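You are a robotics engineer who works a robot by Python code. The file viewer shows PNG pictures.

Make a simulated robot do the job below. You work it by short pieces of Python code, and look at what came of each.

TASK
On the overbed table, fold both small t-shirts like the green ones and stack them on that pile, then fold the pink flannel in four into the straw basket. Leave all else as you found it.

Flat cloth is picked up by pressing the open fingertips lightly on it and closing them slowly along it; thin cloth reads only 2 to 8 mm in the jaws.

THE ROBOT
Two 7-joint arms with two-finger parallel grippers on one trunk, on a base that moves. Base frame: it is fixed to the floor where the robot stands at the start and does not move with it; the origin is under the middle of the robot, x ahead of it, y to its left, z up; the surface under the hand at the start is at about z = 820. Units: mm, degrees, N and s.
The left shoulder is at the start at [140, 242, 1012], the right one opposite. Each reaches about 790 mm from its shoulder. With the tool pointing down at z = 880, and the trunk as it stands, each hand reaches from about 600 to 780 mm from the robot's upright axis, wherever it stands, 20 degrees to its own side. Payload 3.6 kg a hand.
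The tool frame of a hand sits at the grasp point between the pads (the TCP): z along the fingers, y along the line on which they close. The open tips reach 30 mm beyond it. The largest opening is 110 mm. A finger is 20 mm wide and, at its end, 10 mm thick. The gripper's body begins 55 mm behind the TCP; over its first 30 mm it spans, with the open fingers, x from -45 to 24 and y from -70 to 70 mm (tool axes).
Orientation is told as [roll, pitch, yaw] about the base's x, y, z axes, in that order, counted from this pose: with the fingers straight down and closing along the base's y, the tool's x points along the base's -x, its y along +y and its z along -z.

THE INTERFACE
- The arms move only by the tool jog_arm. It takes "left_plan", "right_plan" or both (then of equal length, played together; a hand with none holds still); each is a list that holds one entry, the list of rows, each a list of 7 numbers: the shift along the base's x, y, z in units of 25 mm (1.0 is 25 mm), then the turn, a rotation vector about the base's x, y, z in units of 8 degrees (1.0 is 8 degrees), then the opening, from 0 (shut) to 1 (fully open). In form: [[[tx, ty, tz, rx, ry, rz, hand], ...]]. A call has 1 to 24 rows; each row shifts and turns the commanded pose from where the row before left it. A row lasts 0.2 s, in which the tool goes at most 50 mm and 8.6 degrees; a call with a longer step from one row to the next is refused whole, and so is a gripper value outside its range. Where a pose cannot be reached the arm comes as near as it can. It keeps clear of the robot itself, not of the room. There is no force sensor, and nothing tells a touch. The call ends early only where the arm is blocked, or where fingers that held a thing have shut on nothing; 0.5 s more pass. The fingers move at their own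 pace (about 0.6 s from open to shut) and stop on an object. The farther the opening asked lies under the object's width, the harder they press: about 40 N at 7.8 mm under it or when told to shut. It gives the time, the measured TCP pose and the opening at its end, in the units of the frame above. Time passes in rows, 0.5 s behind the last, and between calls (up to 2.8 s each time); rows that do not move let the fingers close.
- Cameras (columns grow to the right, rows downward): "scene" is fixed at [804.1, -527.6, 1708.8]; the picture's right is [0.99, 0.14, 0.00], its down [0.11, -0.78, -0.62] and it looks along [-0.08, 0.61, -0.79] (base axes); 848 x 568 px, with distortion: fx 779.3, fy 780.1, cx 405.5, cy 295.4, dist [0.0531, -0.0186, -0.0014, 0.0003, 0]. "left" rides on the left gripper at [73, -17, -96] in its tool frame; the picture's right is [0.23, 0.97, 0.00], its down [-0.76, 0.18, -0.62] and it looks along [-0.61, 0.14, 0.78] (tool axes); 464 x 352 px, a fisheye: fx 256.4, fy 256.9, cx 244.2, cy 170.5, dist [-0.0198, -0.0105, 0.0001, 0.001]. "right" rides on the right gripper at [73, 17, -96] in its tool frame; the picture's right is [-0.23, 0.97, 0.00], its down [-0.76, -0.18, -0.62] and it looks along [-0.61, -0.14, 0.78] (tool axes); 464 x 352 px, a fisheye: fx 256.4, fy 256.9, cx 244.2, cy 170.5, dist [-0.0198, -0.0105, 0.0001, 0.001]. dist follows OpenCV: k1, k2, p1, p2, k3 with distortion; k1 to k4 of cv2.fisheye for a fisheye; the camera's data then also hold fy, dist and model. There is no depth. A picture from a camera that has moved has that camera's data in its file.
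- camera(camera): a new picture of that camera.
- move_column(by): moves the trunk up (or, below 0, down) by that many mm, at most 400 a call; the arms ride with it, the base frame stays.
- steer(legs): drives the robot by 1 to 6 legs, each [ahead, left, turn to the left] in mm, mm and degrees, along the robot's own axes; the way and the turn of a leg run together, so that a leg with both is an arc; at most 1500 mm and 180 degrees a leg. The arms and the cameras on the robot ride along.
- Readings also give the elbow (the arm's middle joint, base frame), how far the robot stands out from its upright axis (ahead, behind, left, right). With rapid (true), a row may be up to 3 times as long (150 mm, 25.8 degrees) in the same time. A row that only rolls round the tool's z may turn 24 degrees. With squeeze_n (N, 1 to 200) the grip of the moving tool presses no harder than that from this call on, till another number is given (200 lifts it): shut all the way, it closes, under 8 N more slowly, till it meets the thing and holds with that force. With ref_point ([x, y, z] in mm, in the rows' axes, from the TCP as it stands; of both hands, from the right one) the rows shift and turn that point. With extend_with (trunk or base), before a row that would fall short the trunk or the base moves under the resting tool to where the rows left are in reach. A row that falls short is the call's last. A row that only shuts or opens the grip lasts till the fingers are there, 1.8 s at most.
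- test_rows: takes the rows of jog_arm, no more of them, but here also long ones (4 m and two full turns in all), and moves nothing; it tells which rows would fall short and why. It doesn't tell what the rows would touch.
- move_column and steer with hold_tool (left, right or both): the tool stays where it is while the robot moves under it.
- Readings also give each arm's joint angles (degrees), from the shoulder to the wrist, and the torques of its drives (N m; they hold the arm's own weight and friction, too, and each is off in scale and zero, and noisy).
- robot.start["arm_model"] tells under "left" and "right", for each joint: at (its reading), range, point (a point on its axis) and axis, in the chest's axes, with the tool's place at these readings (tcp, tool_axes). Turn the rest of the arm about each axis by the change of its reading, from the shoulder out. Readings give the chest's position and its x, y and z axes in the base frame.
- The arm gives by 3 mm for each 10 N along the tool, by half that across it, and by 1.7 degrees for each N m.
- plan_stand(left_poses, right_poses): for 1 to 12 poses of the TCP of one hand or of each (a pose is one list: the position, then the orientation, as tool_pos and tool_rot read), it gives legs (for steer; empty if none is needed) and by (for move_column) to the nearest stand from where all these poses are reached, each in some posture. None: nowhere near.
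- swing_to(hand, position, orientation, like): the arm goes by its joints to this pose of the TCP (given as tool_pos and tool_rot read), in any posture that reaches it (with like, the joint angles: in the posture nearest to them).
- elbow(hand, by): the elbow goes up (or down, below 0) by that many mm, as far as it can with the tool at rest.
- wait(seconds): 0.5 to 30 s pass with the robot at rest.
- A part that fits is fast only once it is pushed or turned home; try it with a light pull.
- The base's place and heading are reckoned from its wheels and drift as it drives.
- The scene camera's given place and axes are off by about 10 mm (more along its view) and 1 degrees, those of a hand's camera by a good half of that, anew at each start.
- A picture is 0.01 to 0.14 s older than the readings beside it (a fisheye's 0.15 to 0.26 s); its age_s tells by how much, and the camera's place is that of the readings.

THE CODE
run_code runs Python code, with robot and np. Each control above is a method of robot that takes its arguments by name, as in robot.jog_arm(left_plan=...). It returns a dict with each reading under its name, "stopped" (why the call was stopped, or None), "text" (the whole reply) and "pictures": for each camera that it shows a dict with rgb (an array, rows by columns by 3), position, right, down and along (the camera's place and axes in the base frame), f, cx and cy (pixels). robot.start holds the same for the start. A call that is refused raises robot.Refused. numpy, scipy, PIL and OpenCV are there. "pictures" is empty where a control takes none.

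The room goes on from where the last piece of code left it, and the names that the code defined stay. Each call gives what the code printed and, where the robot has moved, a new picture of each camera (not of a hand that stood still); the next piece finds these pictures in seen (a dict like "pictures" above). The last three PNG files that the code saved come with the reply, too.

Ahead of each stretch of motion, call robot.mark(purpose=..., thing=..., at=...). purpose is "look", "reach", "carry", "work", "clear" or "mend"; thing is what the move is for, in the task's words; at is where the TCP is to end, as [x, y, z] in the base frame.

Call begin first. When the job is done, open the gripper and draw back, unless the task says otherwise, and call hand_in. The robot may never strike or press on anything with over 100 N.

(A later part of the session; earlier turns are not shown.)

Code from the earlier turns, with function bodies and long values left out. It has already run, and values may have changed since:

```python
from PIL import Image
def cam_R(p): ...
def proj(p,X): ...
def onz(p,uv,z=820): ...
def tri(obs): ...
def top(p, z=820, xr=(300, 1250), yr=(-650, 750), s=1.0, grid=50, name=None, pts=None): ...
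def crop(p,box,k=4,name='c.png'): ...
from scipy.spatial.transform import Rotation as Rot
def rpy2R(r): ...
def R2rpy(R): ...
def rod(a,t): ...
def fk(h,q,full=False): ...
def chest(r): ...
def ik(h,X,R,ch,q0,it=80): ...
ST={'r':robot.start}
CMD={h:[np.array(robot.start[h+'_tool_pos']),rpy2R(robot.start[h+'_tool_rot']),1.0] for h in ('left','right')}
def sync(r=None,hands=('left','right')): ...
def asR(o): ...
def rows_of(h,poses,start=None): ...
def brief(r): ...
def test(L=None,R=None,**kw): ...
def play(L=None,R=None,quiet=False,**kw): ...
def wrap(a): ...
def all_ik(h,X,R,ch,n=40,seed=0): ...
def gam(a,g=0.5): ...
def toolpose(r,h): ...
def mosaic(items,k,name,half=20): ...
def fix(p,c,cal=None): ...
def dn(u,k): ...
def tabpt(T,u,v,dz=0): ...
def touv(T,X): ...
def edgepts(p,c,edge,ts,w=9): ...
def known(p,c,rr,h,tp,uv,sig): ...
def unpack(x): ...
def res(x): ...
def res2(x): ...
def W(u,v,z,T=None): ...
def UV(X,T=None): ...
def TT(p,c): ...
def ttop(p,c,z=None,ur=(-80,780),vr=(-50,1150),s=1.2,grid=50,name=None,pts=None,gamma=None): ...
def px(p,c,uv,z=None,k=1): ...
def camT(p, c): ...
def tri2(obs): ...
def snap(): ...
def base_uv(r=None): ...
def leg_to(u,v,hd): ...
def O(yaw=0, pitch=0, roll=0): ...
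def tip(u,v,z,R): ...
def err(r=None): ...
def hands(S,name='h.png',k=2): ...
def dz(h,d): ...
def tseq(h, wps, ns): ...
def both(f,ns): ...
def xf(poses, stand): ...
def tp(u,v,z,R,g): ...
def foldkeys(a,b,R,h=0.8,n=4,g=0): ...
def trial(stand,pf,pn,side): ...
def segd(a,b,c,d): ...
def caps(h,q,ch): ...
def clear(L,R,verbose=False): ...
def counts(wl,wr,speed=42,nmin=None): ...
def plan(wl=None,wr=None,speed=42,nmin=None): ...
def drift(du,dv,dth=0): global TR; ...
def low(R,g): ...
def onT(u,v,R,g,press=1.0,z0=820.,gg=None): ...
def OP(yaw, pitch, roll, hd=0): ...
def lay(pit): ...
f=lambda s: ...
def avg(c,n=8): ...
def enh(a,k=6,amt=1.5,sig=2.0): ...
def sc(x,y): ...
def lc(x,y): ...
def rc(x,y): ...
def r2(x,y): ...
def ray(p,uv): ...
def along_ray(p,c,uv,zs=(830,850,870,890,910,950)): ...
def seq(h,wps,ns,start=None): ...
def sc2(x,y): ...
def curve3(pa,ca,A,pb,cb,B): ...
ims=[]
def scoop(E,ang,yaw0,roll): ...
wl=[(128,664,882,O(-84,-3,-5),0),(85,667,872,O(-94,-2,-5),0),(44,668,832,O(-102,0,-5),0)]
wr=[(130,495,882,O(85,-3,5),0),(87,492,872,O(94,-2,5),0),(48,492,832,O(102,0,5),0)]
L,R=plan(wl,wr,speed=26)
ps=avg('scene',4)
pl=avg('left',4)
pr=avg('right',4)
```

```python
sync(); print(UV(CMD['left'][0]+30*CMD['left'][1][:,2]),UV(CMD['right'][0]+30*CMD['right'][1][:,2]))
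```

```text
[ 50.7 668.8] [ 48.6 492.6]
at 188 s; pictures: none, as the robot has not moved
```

```python
def arc(a,b,Ra,Rb,h=0.8,n=4,g=0):
    a=np.array(a,float); b=np.array(b,float); rad=np.linalg.norm((b-a)[:2])/2; rv=Rot.from_matrix(Rb@Ra.T).as_rotvec(); out=[]
    for t in np.linspace(0,np.pi,n+1)[1:]:
        q=(a+b)/2-(b-a)/2*np.cos(t); out.append((q[0],q[1],a[2]+(b[2]-a[2])*t/np.pi+h*rad*np.sin(t),Rot.from_rotvec(rv*t/np.pi).as_matrix()@Ra,g))
    return out
def gaps(L,R,stand=None):
    if stand is not None: L=xf(L,stand); R=xf(R,stand)
    ch=chest(ST['r']); q={h:np.array(ST['r'][h+'_joint angles']) for h in ('left','right')}; out=[]; es=[]
    for i in range(len(L)):
        e2=[]
        for h,Sq in (('left',L),('right',R)):
            q[h],e=ik(h,Sq[i][0]-[0,0,3],Sq[i][1],ch,q[h]); e2.append(e)
        A=caps('left',q['left'],ch); B=caps('right',q['right'],ch)
        out.append(int(min(segd(a,b,c,d)-r1-r2 for a,b,r1 in A for c,d,r2 in B))); es.append(max(np.max(np.abs(x)) for x in e2))
    return out,np.round(es,1).tolist()
Rh=O(0,34,0); Rc=O(30,0,0)
wl=[(44,669,830,O(-100,-8,-5),14),(30,672,828,O(-98,-12,-5),30),(45,690,875,O(-88,-6,-5),36),(250,620,930,O(-45,14,-5),48),(405,432,875,O(-4,32,0),50)]
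wr=[(42,492,828,O(100,-5,5),14),(28,488,827,O(100,-8,5),30),(40,470,872,O(88,-5,5),36),(95,400,900,O(56,-2,4),44),(132,366,880,O(32,0,0),46)]
L,R=plan(wl,wr,speed=48,nmin=[1,2,2,3,3]); print(len(R),test(L,R),clear(L,R))
wl2=wl+[onT(420,420,Rh,50,1),onT(420,440,Rh,6,1,gg=0)]+arc((420,440,826),(425,538,832),Rh,Rh)
wr2=wr+[onT(134,369,Rc,46,1),onT(124,386,Rc,6,1,gg=0)]+arc((124,386,822),(128,614,834),Rc,O(-30,4,10))
L2,R2=plan(wl2,wr2,speed=48,nmin=[1,2,2,3,3,2,6,2,2,2,2])
for st in (None,(-290,520,0),(-285,480,0),(-299,600,0)): print(st,*gaps(L2,R2,st),sep='\n   ')
```

```text
17 every row is in reach [89, 93, 97, 118, 136, 139, 133, 128, 124, 123, 125, 109, 98, 94, 79, 66, 59]
None
   [89, 93, 97, 118, 136, 139, 133, 128, 124, 123, 125, 109, 98, 94, 79, 66, 59, 58, 57, 58, 59, 60, 62, 64, 66, 64, 56, 41, 27, 14, 3, 4, 10]
   [0.0, 0.1, 0.1, 0.0, 0.0, 0.0, 0.0, 0.0, 0.0, 0.0, 0.0, 0.2, 0.2, 0.2, 0.2, 0.2, 0.2, 1.6, 7.0, 5.0, 3.0, 1.0, 0.0, 0.1, 0.0, 0.4, 0.3, 0.0, 0.0, 0.0, 0.0, 0.3, 0.3]
(-290, 520, 0)
   [86, 90, 94, 116, 134, 139, 133, 128, 124, 123, 125, 109, 98, 94, 79, 66, 61, 63, 65, 64, 64, 63, 62, 61, 60, 52, 47, 34, 19, 6, -4, 0, 8]
   [8.8, 8.9, 9.1, 10.5, 9.6, 0.0, 0.0, 0.0, 0.0, 0.0, 0.0, 0.2, 0.2, 0.2, 0.2, 0.2, 11.0, 15.3, 19.7, 17.3, 14.9, 12.4, 10.0, 7.6, 5.2, 0.4, 0.5, 0.0, 0.0, 0.0, 0.0, 0.0, 0.5]
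(-285, 480, 0)
   [87, 91, 96, 118, 136, 139, 133, 128, 124, 123, 125, 109, 98, 94, 79, 66, 53, 49, 47, 48, 49, 51, 53, 54, 56, 51, 47, 33, 19, 6, -3, 1, 11]
   [19.1, 19.1, 19.1, 19.5, 17.4, 0.0, 0.0, 0.0, 0.0, 0.0, 0.0, 0.2, 0.2, 0.2, 0.2, 0.2, 0.2, 0.0, 0.1, 0.0, 0.0, 0.0, 0.0, 0.0, 0.0, 0.5, 0.4, 0.0, 0.0, 0.0, 0.0, 0.4, 0.4]
(-299, 600, 0)
   [89, 92, 95, 117, 135, 139, 133, 128, 124, 123, 125, 109, 98, 94, 79, 66, 73, 75, 76, 77, 77, 77, 78, 78, 79, 74, 57, 31, 18, 8, -1, 1, 9]
   [0.0, 1.5, 3.1, 3.0, 0.9, 0.0, 0.0, 0.0, 0.0, 0.0, 0.0, 0.2, 0.2, 0.2, 0.2, 0.3, 30.1, 36.7, 44.2, 41.2, 38.2, 35.3, 32.3, 29.4, 26.5, 20.9, 13.4, 1.6, 0.0, 0.0, 0.0, 0.4, 0.4]
at 188 s; pictures: scene
```

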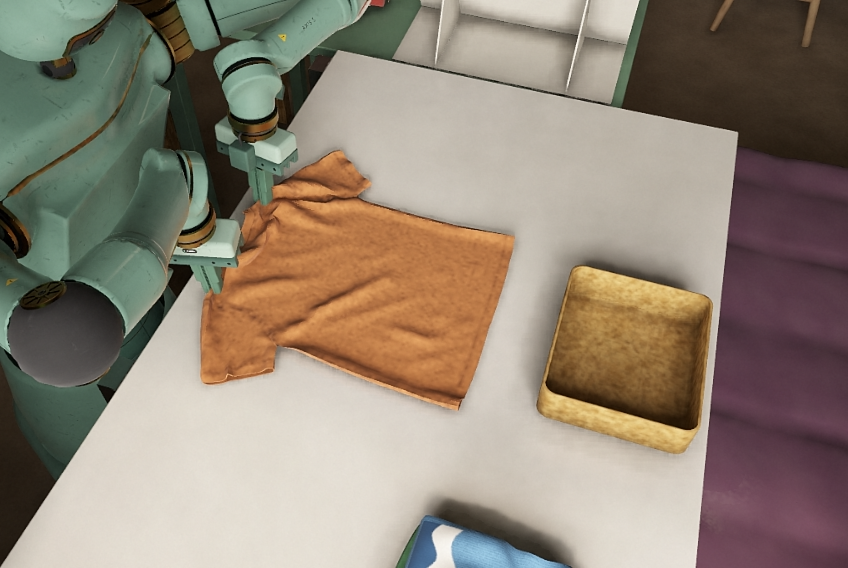

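```python
Rh=O(0,36,0)
wl[-1]=(400,434,872,O(-4,33,0),50)
wl2=wl+[onT(413,423,Rh,50,1),onT(413,443,Rh,6,1,gg=0)]+arc((413,443,826),(419,538,832),Rh,O(0,14,-4))
wr2=wr+[onT(134,369,Rc,46,1),onT(124,386,Rc,6,1,gg=0)]+arc((124,386,822),(128,614,834),Rc,O(-28,16,22))
L2,R2=plan(wl2,wr2,speed=48,nmin=[1,2,2,3,3,2,6,2,2,2,2]); print(*gaps(L2,R2),sep='\n')
L,R=plan(wl,wr,speed=48,nmin=[1,2,2,3,3]); print(len(R),test(L,R))
```

```text
[89, 93, 97, 118, 136, 139, 133, 128, 124, 123, 125, 109, 97, 92, 76, 61, 53, 50, 49, 50, 52, 54, 56, 57, 59, 69, 71, 62, 52, 46, 38, 42, 49]
[0.0, 0.1, 0.1, 0.0, 0.0, 0.0, 0.0, 0.0, 0.0, 0.0, 0.0, 0.2, 0.2, 0.2, 0.2, 0.2, 0.4, 0.0, 0.4, 0.0, 0.0, 0.0, 0.0, 0.0, 0.0, 0.0, 0.0, 0.0, 0.0, 0.5, 0.5, 0.2, 0.4]
17 every row is in reach
at 188 s; pictures: scene
```

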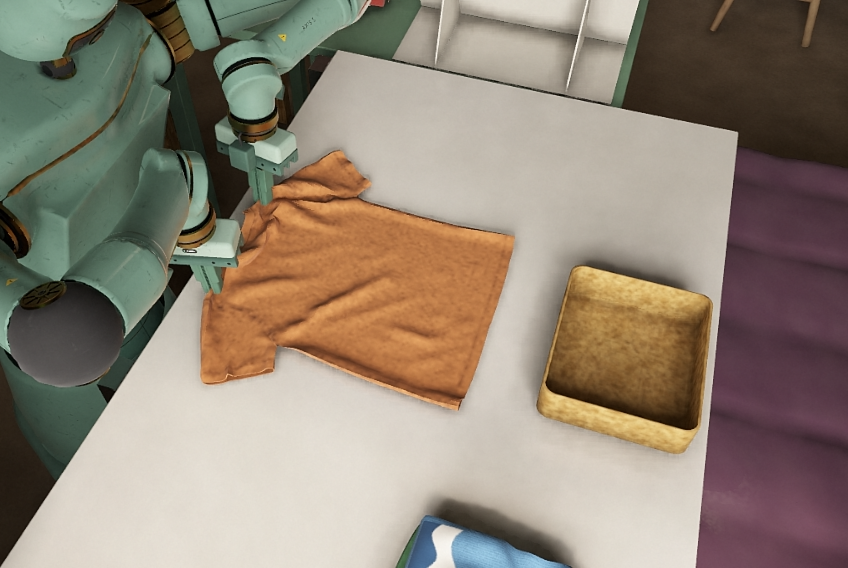

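```python
robot.mark(purpose='clear',thing='orange t-shirt',at=[float(x) for x in R[5][0]])
r=play(L[:6],R[:6])
ps=avg('scene',4); pl=avg('left',4); pr=avg('right',4)
Image.fromarray(np.hstack([enh(gam(pl['rgb'],0.8),2,0.8),enh(pr['rgb'],2,0.8)])).save('h.png'); ttop(ps,'scene',ur=(-20,520),vr=(280,900),s=2.2,name='t.png')
```

```text
t 189.7 stopped None base [111.9, 249.9, -10.0] trunk [-131.0, 632.0]
  left [507.1, 304.0, 913.6] [-3.9, -5.4, -90.5] w 36.1 q [128.1, 42.6, -88.9, 135.3, 143.0, -100.9, 43.2] elb [556.0, 608.9, 1090.0]
  right [439.3, 86.2, 906.3] [5.3, -4.4, 72.9] w 36.3 q [143.1, 36.2, -103.8, 138.2, 141.7, -82.9, 35.1] elb [403.0, -212.0, 1153.1]
at 190 s; pictures: scene, right, left, h.png, t.png
```

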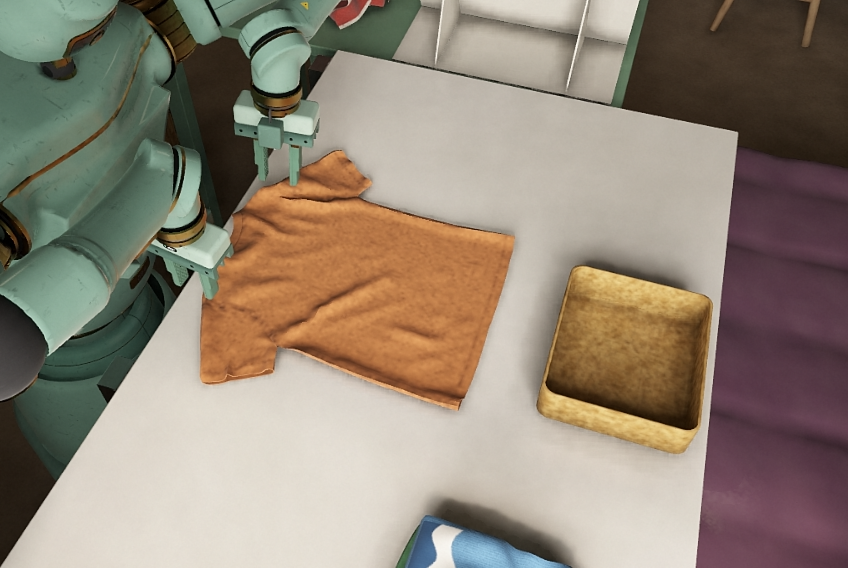

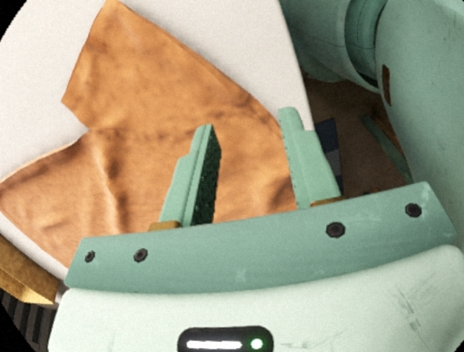

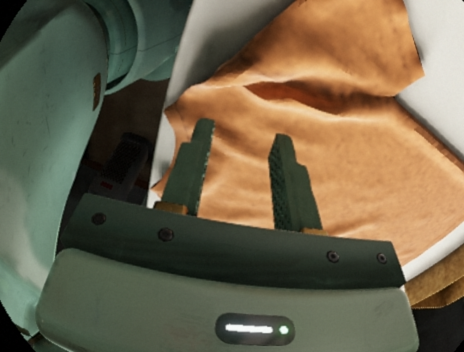

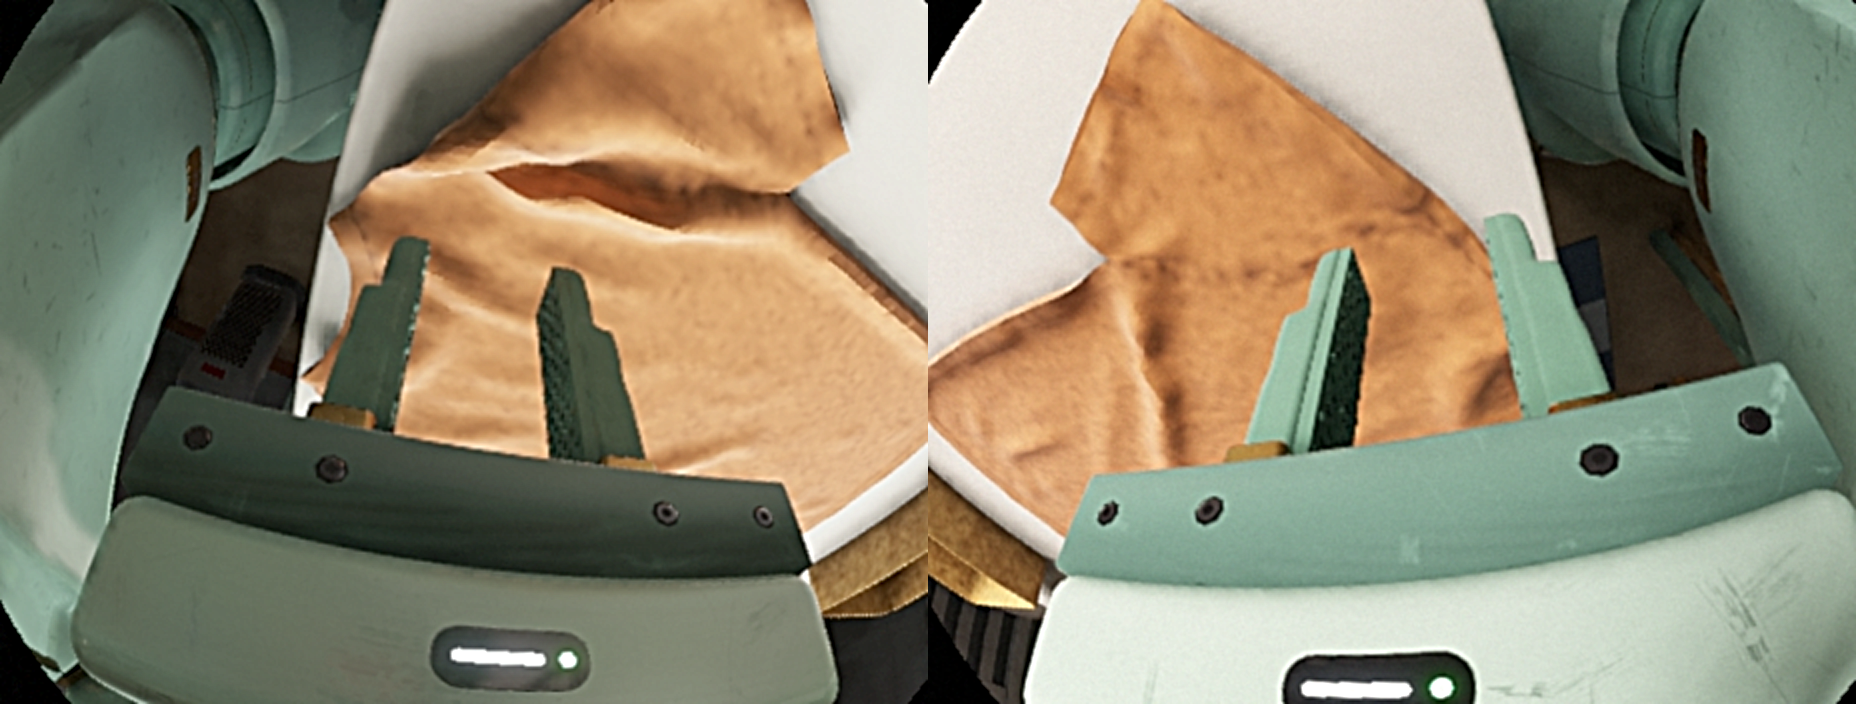

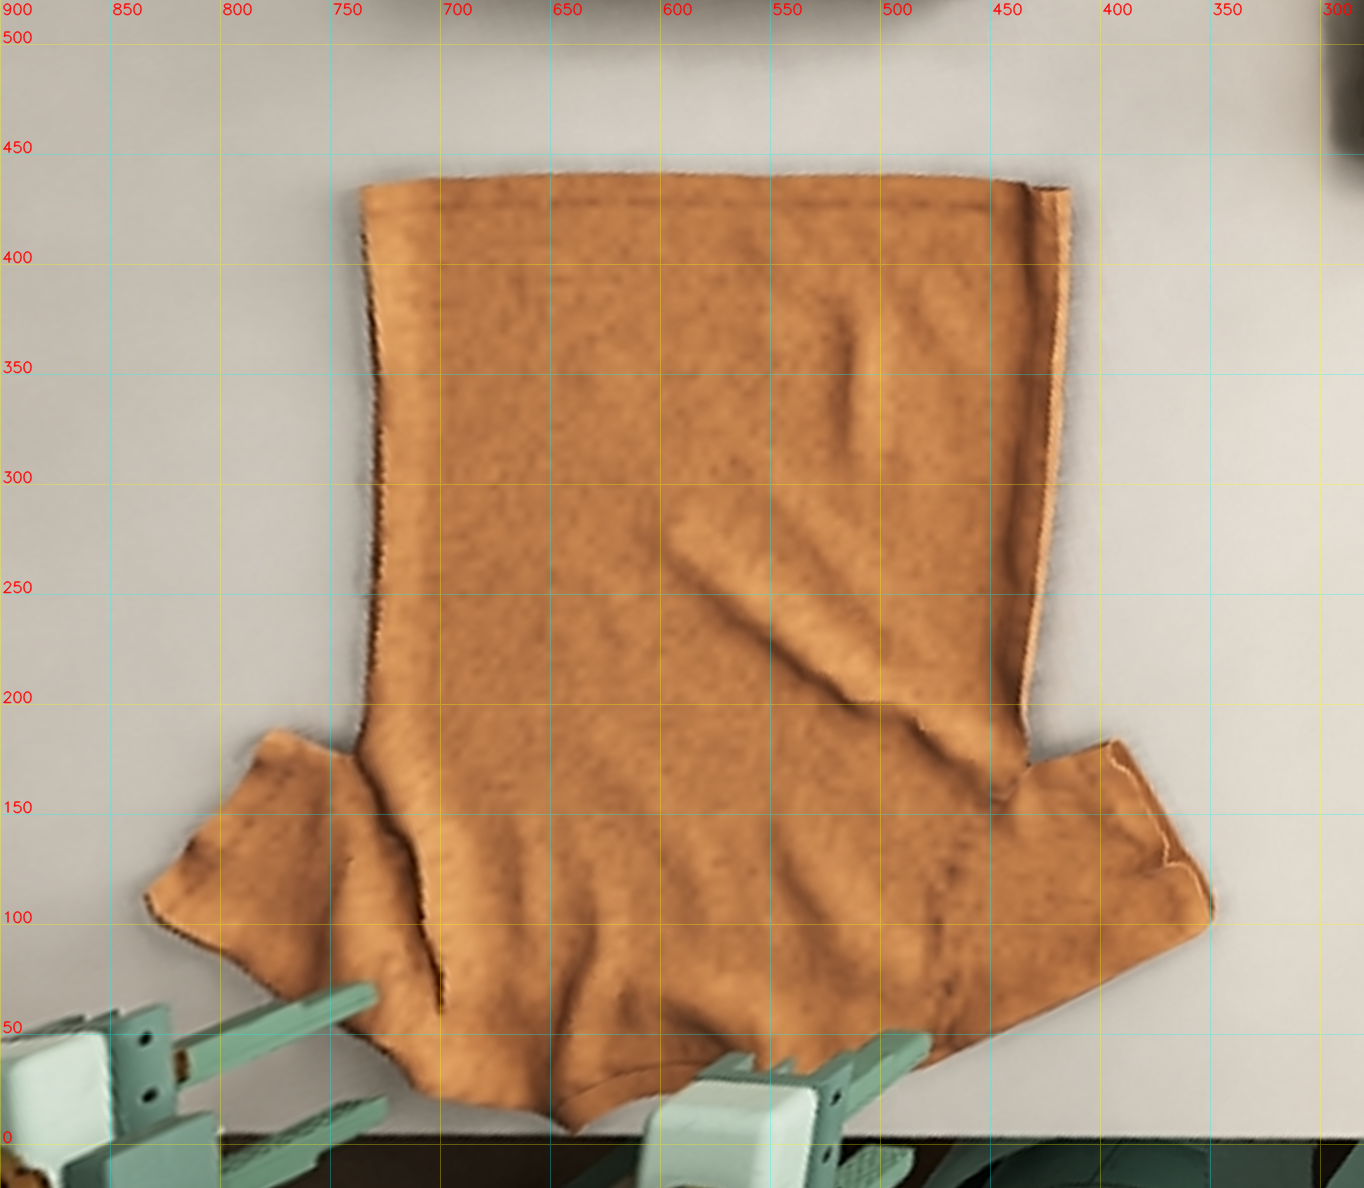

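```python
wl=[(250,620,930,O(-45,14,-5),48),(398,434,868,O(-4,33,0),50),onT(413,423,Rh,50,1),onT(413,423,Rh,50,1.5),onT(413,443,Rh,6,1.5,gg=0),onT(413,443,Rh,6,1.0,gg=0),(414,450,848,O(0,33,0),0)]
wr=[(95,400,890,O(56,-2,4),44),(134,366,855,O(32,0,0),46),onT(135,368,Rc,46,1),onT(135,368,Rc,46,1.5),onT(126,384,Rc,6,1.5,gg=0),onT(126,384,Rc,6,1.0,gg=0),(125,394,858,O(24,2,2),0)]
L,R=plan(wl,wr,speed=48,nmin=[3,3,2,1,6,1,2]); print(len(R),test(L,R),clear(L,R))
robot.mark(purpose='reach',thing='orange t-shirt',at=[float(x) for x in R[-4][0]])
r=play(L,R)
ps=avg('scene',4); pl=avg('left',4); pr=avg('right',4)
Image.fromarray(np.hstack([enh(gam(pl['rgb'],0.8),2,0.8),enh(pr['rgb'],2,0.8)])).save('h.png')
```

```text
23 every row is in reach [133, 127, 124, 123, 125, 107, 95, 88, 75, 59, 49, 48, 48, 48, 50, 51, 53, 55, 56, 58, 58, 67, 74]
t 194.9 stopped None base [111.9, 249.9, -10.0] trunk [-131.0, 632.0]
  left [779.3, 21.9, 872.5] [0.5, -33.3, -10.0] w 3.0 q [118.7, -16.0, -104.2, 46.9, 100.4, -82.6, 92.1] elb [556.1, 300.9, 1050.0]
  right [500.5, 12.3, 888.5] [0.9, -2.6, 14.0] w 2.9 q [149.1, 43.5, -119.3, 133.0, 132.8, -82.5, 79.1] elb [366.9, -239.9, 1155.0]
at 195 s; pictures: scene, right, left, h.png
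```

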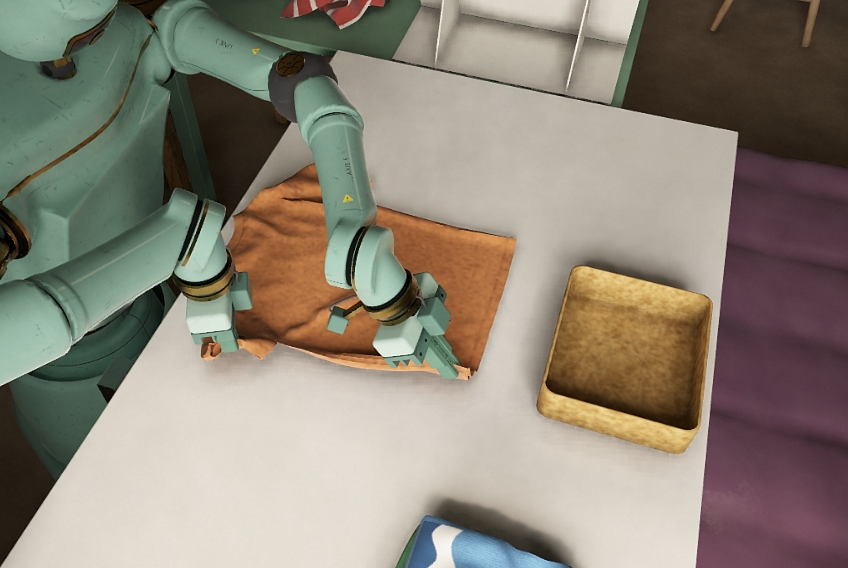

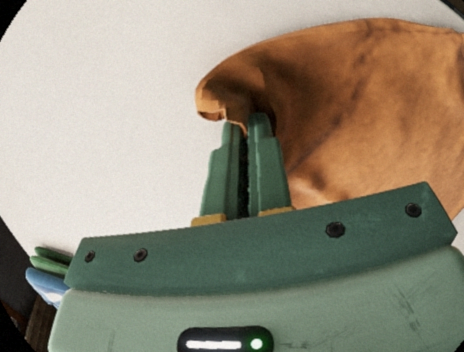

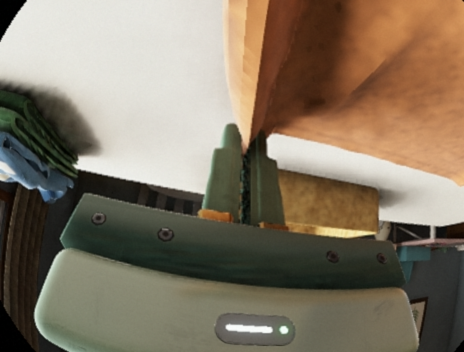

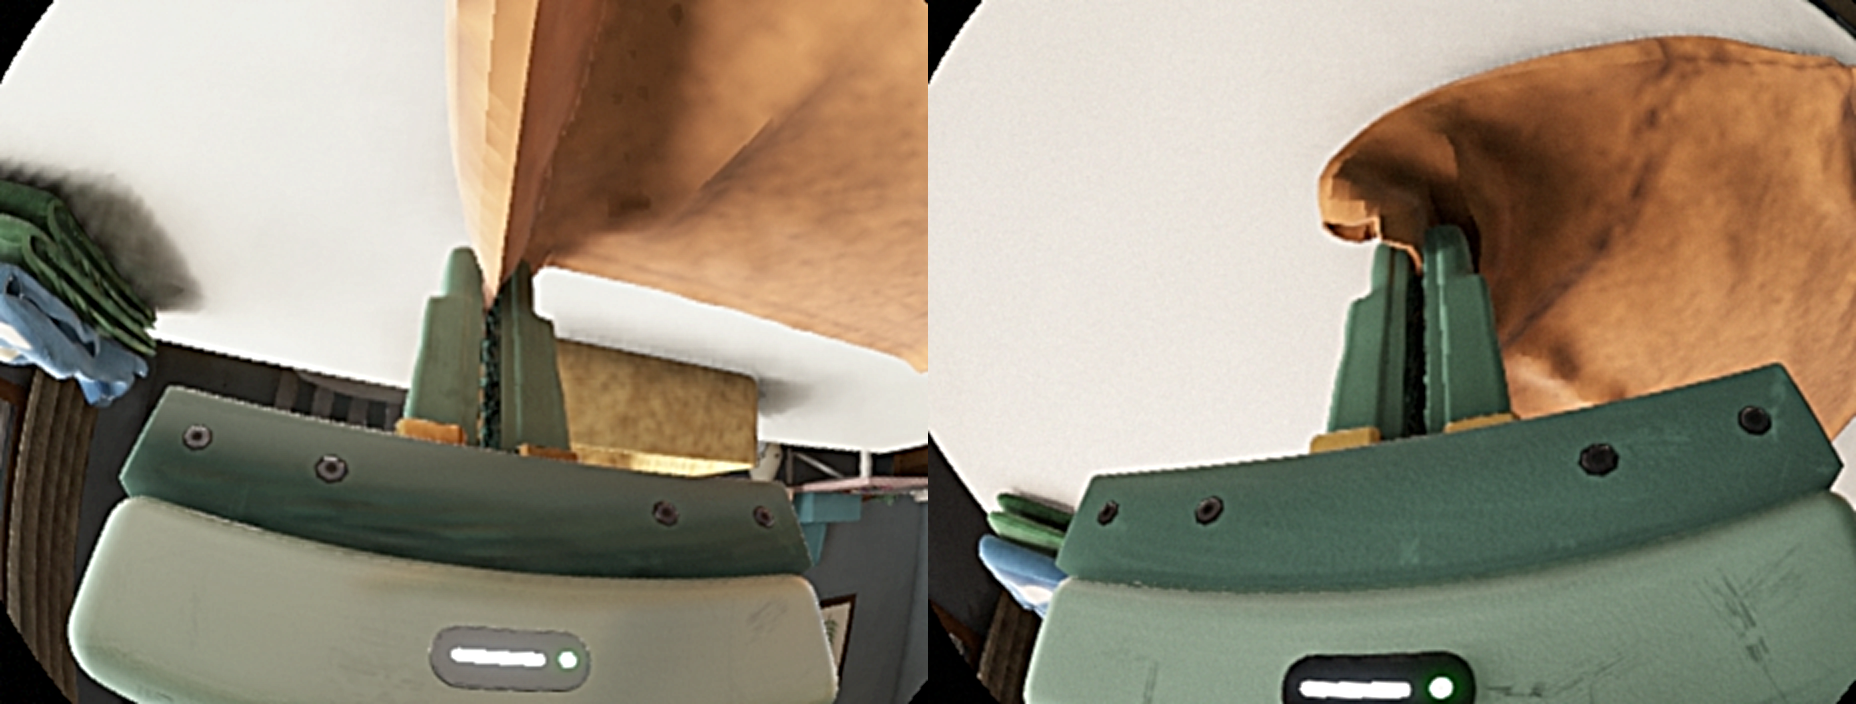

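```python
wl=[(415,466,862,O(0,27,-1),0),(417,490,867,O(0,21,-2),0),(419,520,858,O(0,16,-3),0),(421,538,835,O(0,14,-4),0)]
wr=[(124,440,900,O(12,7,8),0),(124,500,916,O(-2,11,14),0),(125,570,892,O(-16,14,19),0),(126,612,838,O(-26,16,22),0)]
L,R=plan(wl,wr,speed=34); print(len(R),test(L,R),clear(L,R))
robot.mark(purpose='work',thing='orange t-shirt',at=[float(x) for x in R[-1][0]])
r=play(L,R); err()
ps=avg('scene',4); pl=avg('left',4); pr=avg('right',4)
Image.fromarray(np.hstack([enh(gam(pl['rgb'],0.8),2,0.8),enh(pr['rgb'],2,0.8)])).save('h.png'); ttop(ps,'scene',ur=(-20,520),vr=(380,900),s=2.2,name='t.png')
```

```text
10 every row is in reach [80, 74, 67, 58, 53, 47, 42, 44, 47, 51]
t 197.4 stopped None base [111.9, 249.9, -10.0] trunk [-131.0, 632.0]
  left [810.6, 108.1, 863.1] [-3.9, -13.8, -8.8] w 3.0 q [115.5, -6.0, -96.3, 40.0, 119.3, -92.8, 74.9] elb [581.0, 350.0, 1039.1]
  right [529.3, 219.0, 864.7] [26.6, -3.6, -39.6] w 2.7 q [144.7, 10.3, -114.7, 128.7, 92.4, -50.8, 167.0] elb [460.0, -87.9, 1180.0]
   left cmd z 864.0 meas-cmd [-0.31  0.21 -0.94] tq [18.98, 1.88, 4.35, -0.88, 0.01, 0.01, 0.0] w 3.0
   right cmd z 864.7 meas-cmd [-0.37  0.35 -0.04] tq [9.91, 2.89, 6.07, -2.14, -0.32, 0.08, -0.01] w 2.7
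at 197 s; pictures: scene, right, left, h.png, t.png
```

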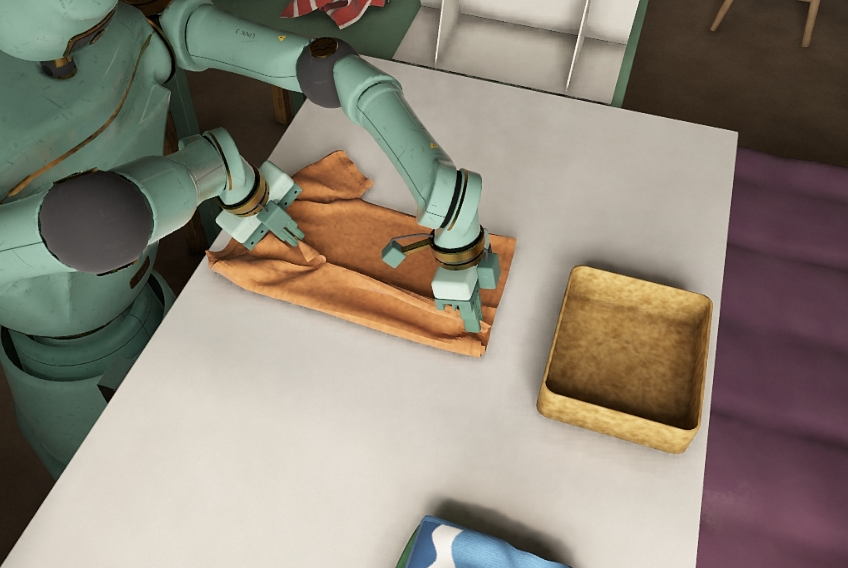

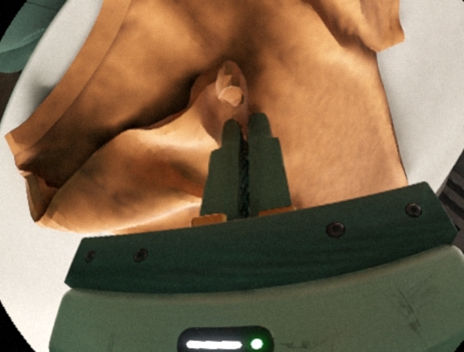

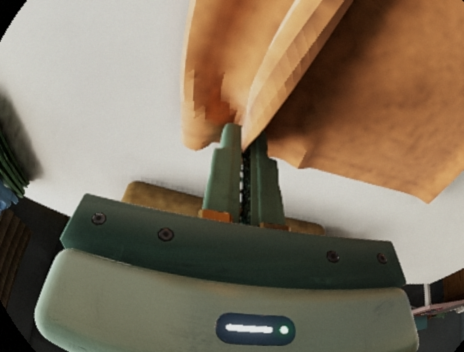

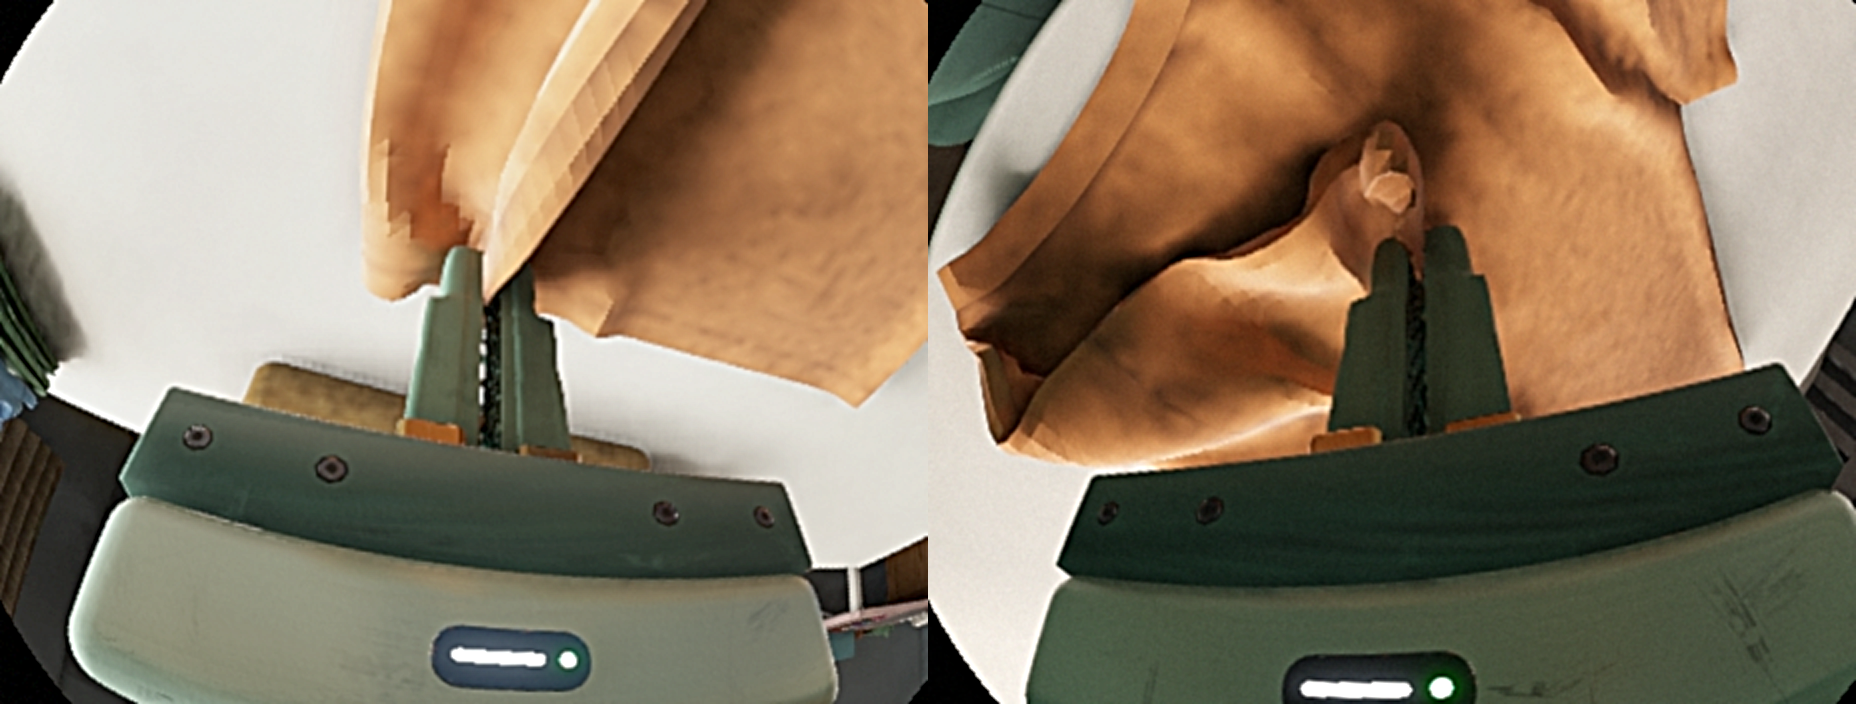

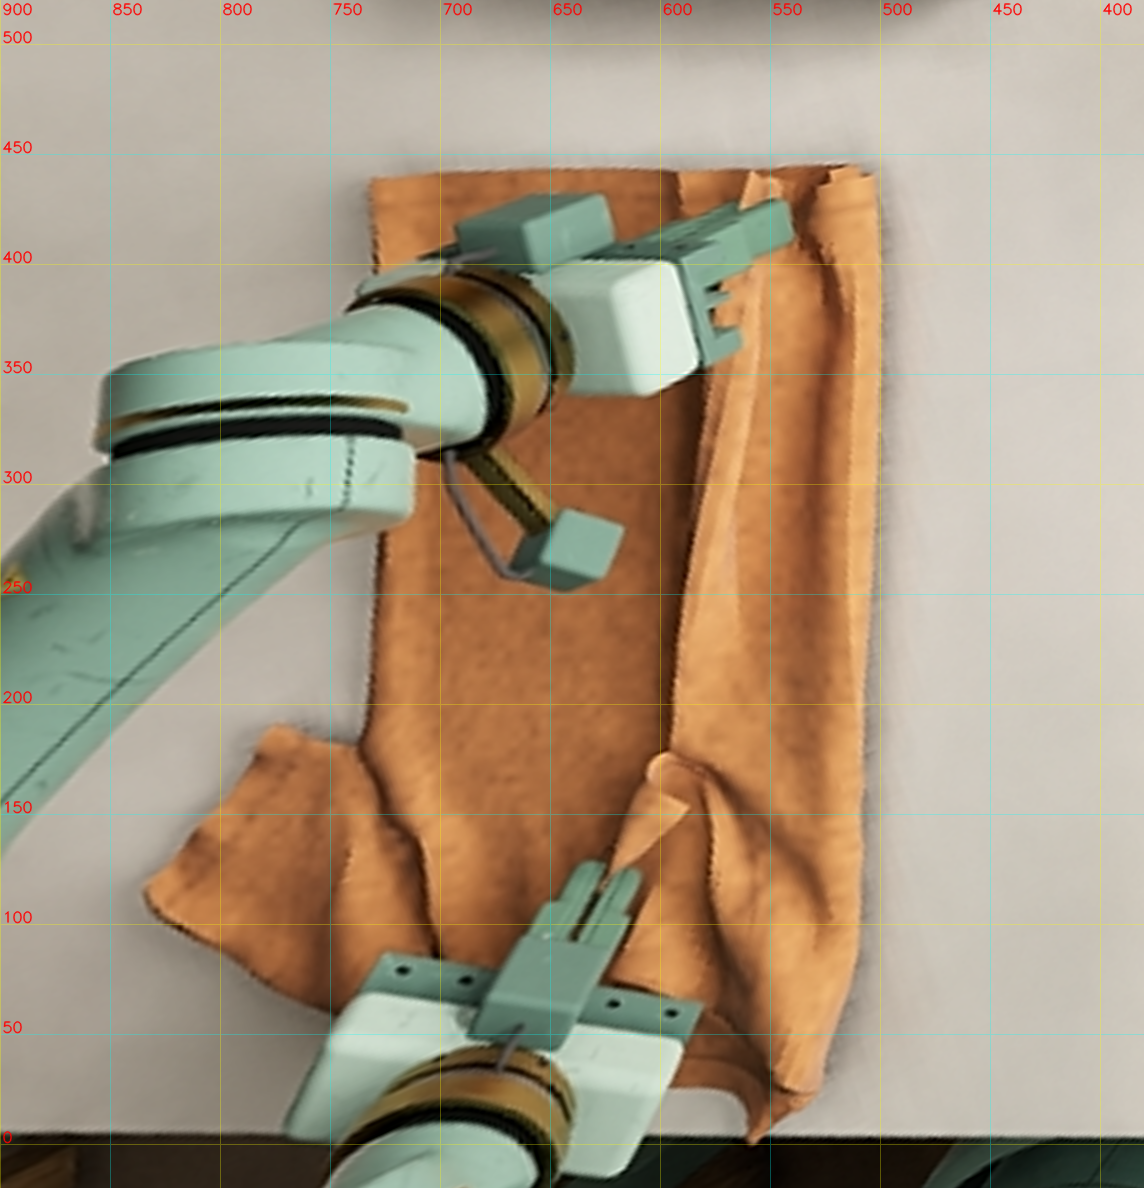

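```python
Rh2=OP(0,36,0,15); Rc2=O(-37,0,0)
wl=[(421,523,837,O(0,14,-4),0),(421,525,836,O(0,14,-4),16),(421,546,836,O(0,14,-4),30),(418,575,885,O(0,14,-6),36),(380,740,925,O(-8,12,-10),40),(260,850,915,O(-24,5,-10),44),(146,806,872,O(-36,0,-2),46)]
wr=[(126,607,839,O(-26,16,22),0),(127,609,839,O(-26,16,22),16),(138,630,840,O(-26,16,22),30),(136,600,890,O(-20,14,20),36),(190,520,925,O(-8,16,16),42),(340,570,915,OP(0,28,8,8),48),(402,712,872,OP(0,34,0,14),50)]
L,R=plan(wl,wr,speed=48,nmin=[1,1,2,2,3,3,3]); print(len(R),test(L,R),clear(L,R))
wl2=wl+[onT(142,802,Rc2,46,1),onT(132,789,Rc2,6,1,gg=0)]+arc((132,789,822),(118,590,845),Rc2,O(28,16,-22))
wr2=wr+[onT(413,724,Rh2,50,1),onT(418,705,Rh2,6,1,gg=0)]+arc((418,705,826),(420,649,836),Rh2,O(-6,14,4))
L2,R2=plan(wl2,wr2,speed=48,nmin=[1,1,2,2,3,3,3,2,6,2,2,2,2]); print(*gaps(L2,R2),sep='\n')
```

```text
18 every row is in reach [40, 40, 41, 41, 57, 74, 103, 108, 136, 173, 144, 129, 131, 150, 116, 99, 98, 78]
[40, 40, 41, 41, 57, 74, 103, 108, 136, 173, 144, 129, 131, 150, 116, 99, 98, 78, 75, 73, 76, 78, 81, 84, 86, 89, 93, 97, 96, 86, 76, 63, 54, 44, 34, 35, 39, 44]
[0.1, 0.0, 0.4, 0.3, 0.0, 0.0, 0.1, 0.1, 0.0, 0.0, 0.0, 0.0, 0.0, 0.0, 0.0, 0.0, 0.1, 0.3, 0.0, 0.4, 0.0, 0.0, 0.0, 0.0, 0.0, 0.0, 0.0, 0.0, 0.0, 0.4, 0.5, 0.0, 0.8, 1.9, 3.1, 5.9, 8.7, 11.6]
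at 197 s; pictures: scene
```

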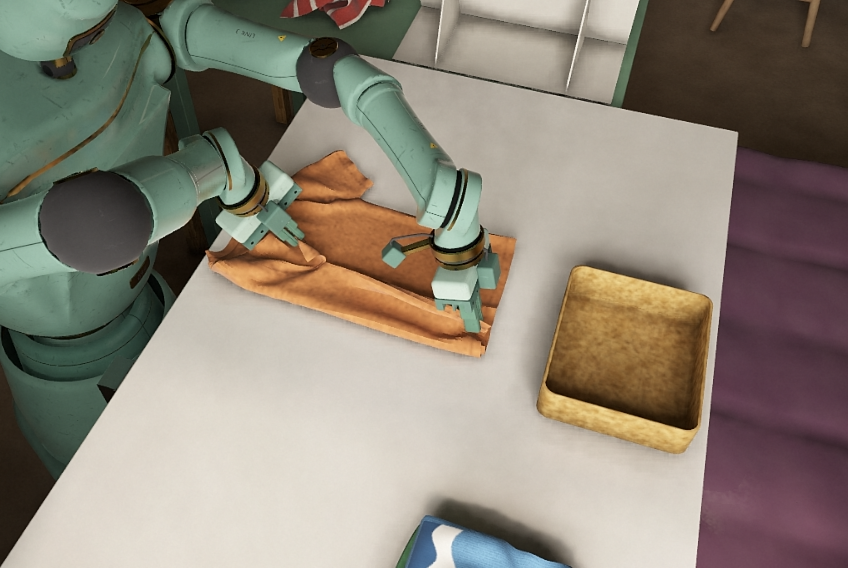

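```python
robot.mark(purpose='clear',thing='orange t-shirt',at=[float(x) for x in R[6][0]])
r=play(L[:7],R[:7],quiet=True)
S1=snap()
robot.mark(purpose='reach',thing='orange t-shirt',at=[float(x) for x in R[-1][0]])
if ST['ok']: r=play(L[7:],R[7:])
ps=avg('scene',4); pl=avg('left',4); pr=avg('right',4)
hands(S1,'h1.png'); Image.fromarray(np.hstack([enh(gam(pl['rgb'],0.8),2,0.8),enh(pr['rgb'],2,0.8)])).save('h.png'); Image.fromarray(np.hstack([ttop(S1['scene'],'scene',ur=(-20,480),vr=(450,880),s=2),ttop(ps,'scene',ur=(-20,480),vr=(450,880),s=2)])).save('t.png')
```

```text
t 202.7 stopped None base [111.9, 249.9, -10.0] trunk [-131.0, 632.0]
  left [592.3, 417.3, 901.0] [-1.5, -1.3, -45.7] w 45.0 q [125.1, 62.7, -91.8, 128.5, 141.1, -113.9, 68.1] elb [496.1, 695.1, 1055.9]
  right [811.6, 279.0, 897.6] [-0.1, -33.9, 4.2] w 49.0 q [122.8, -18.9, -106.8, 45.4, 106.8, -73.8, 75.7] elb [503.9, 64.2, 1069.1]
at 203 s; pictures: scene, right, left, h1.png, h.png, t.png
```

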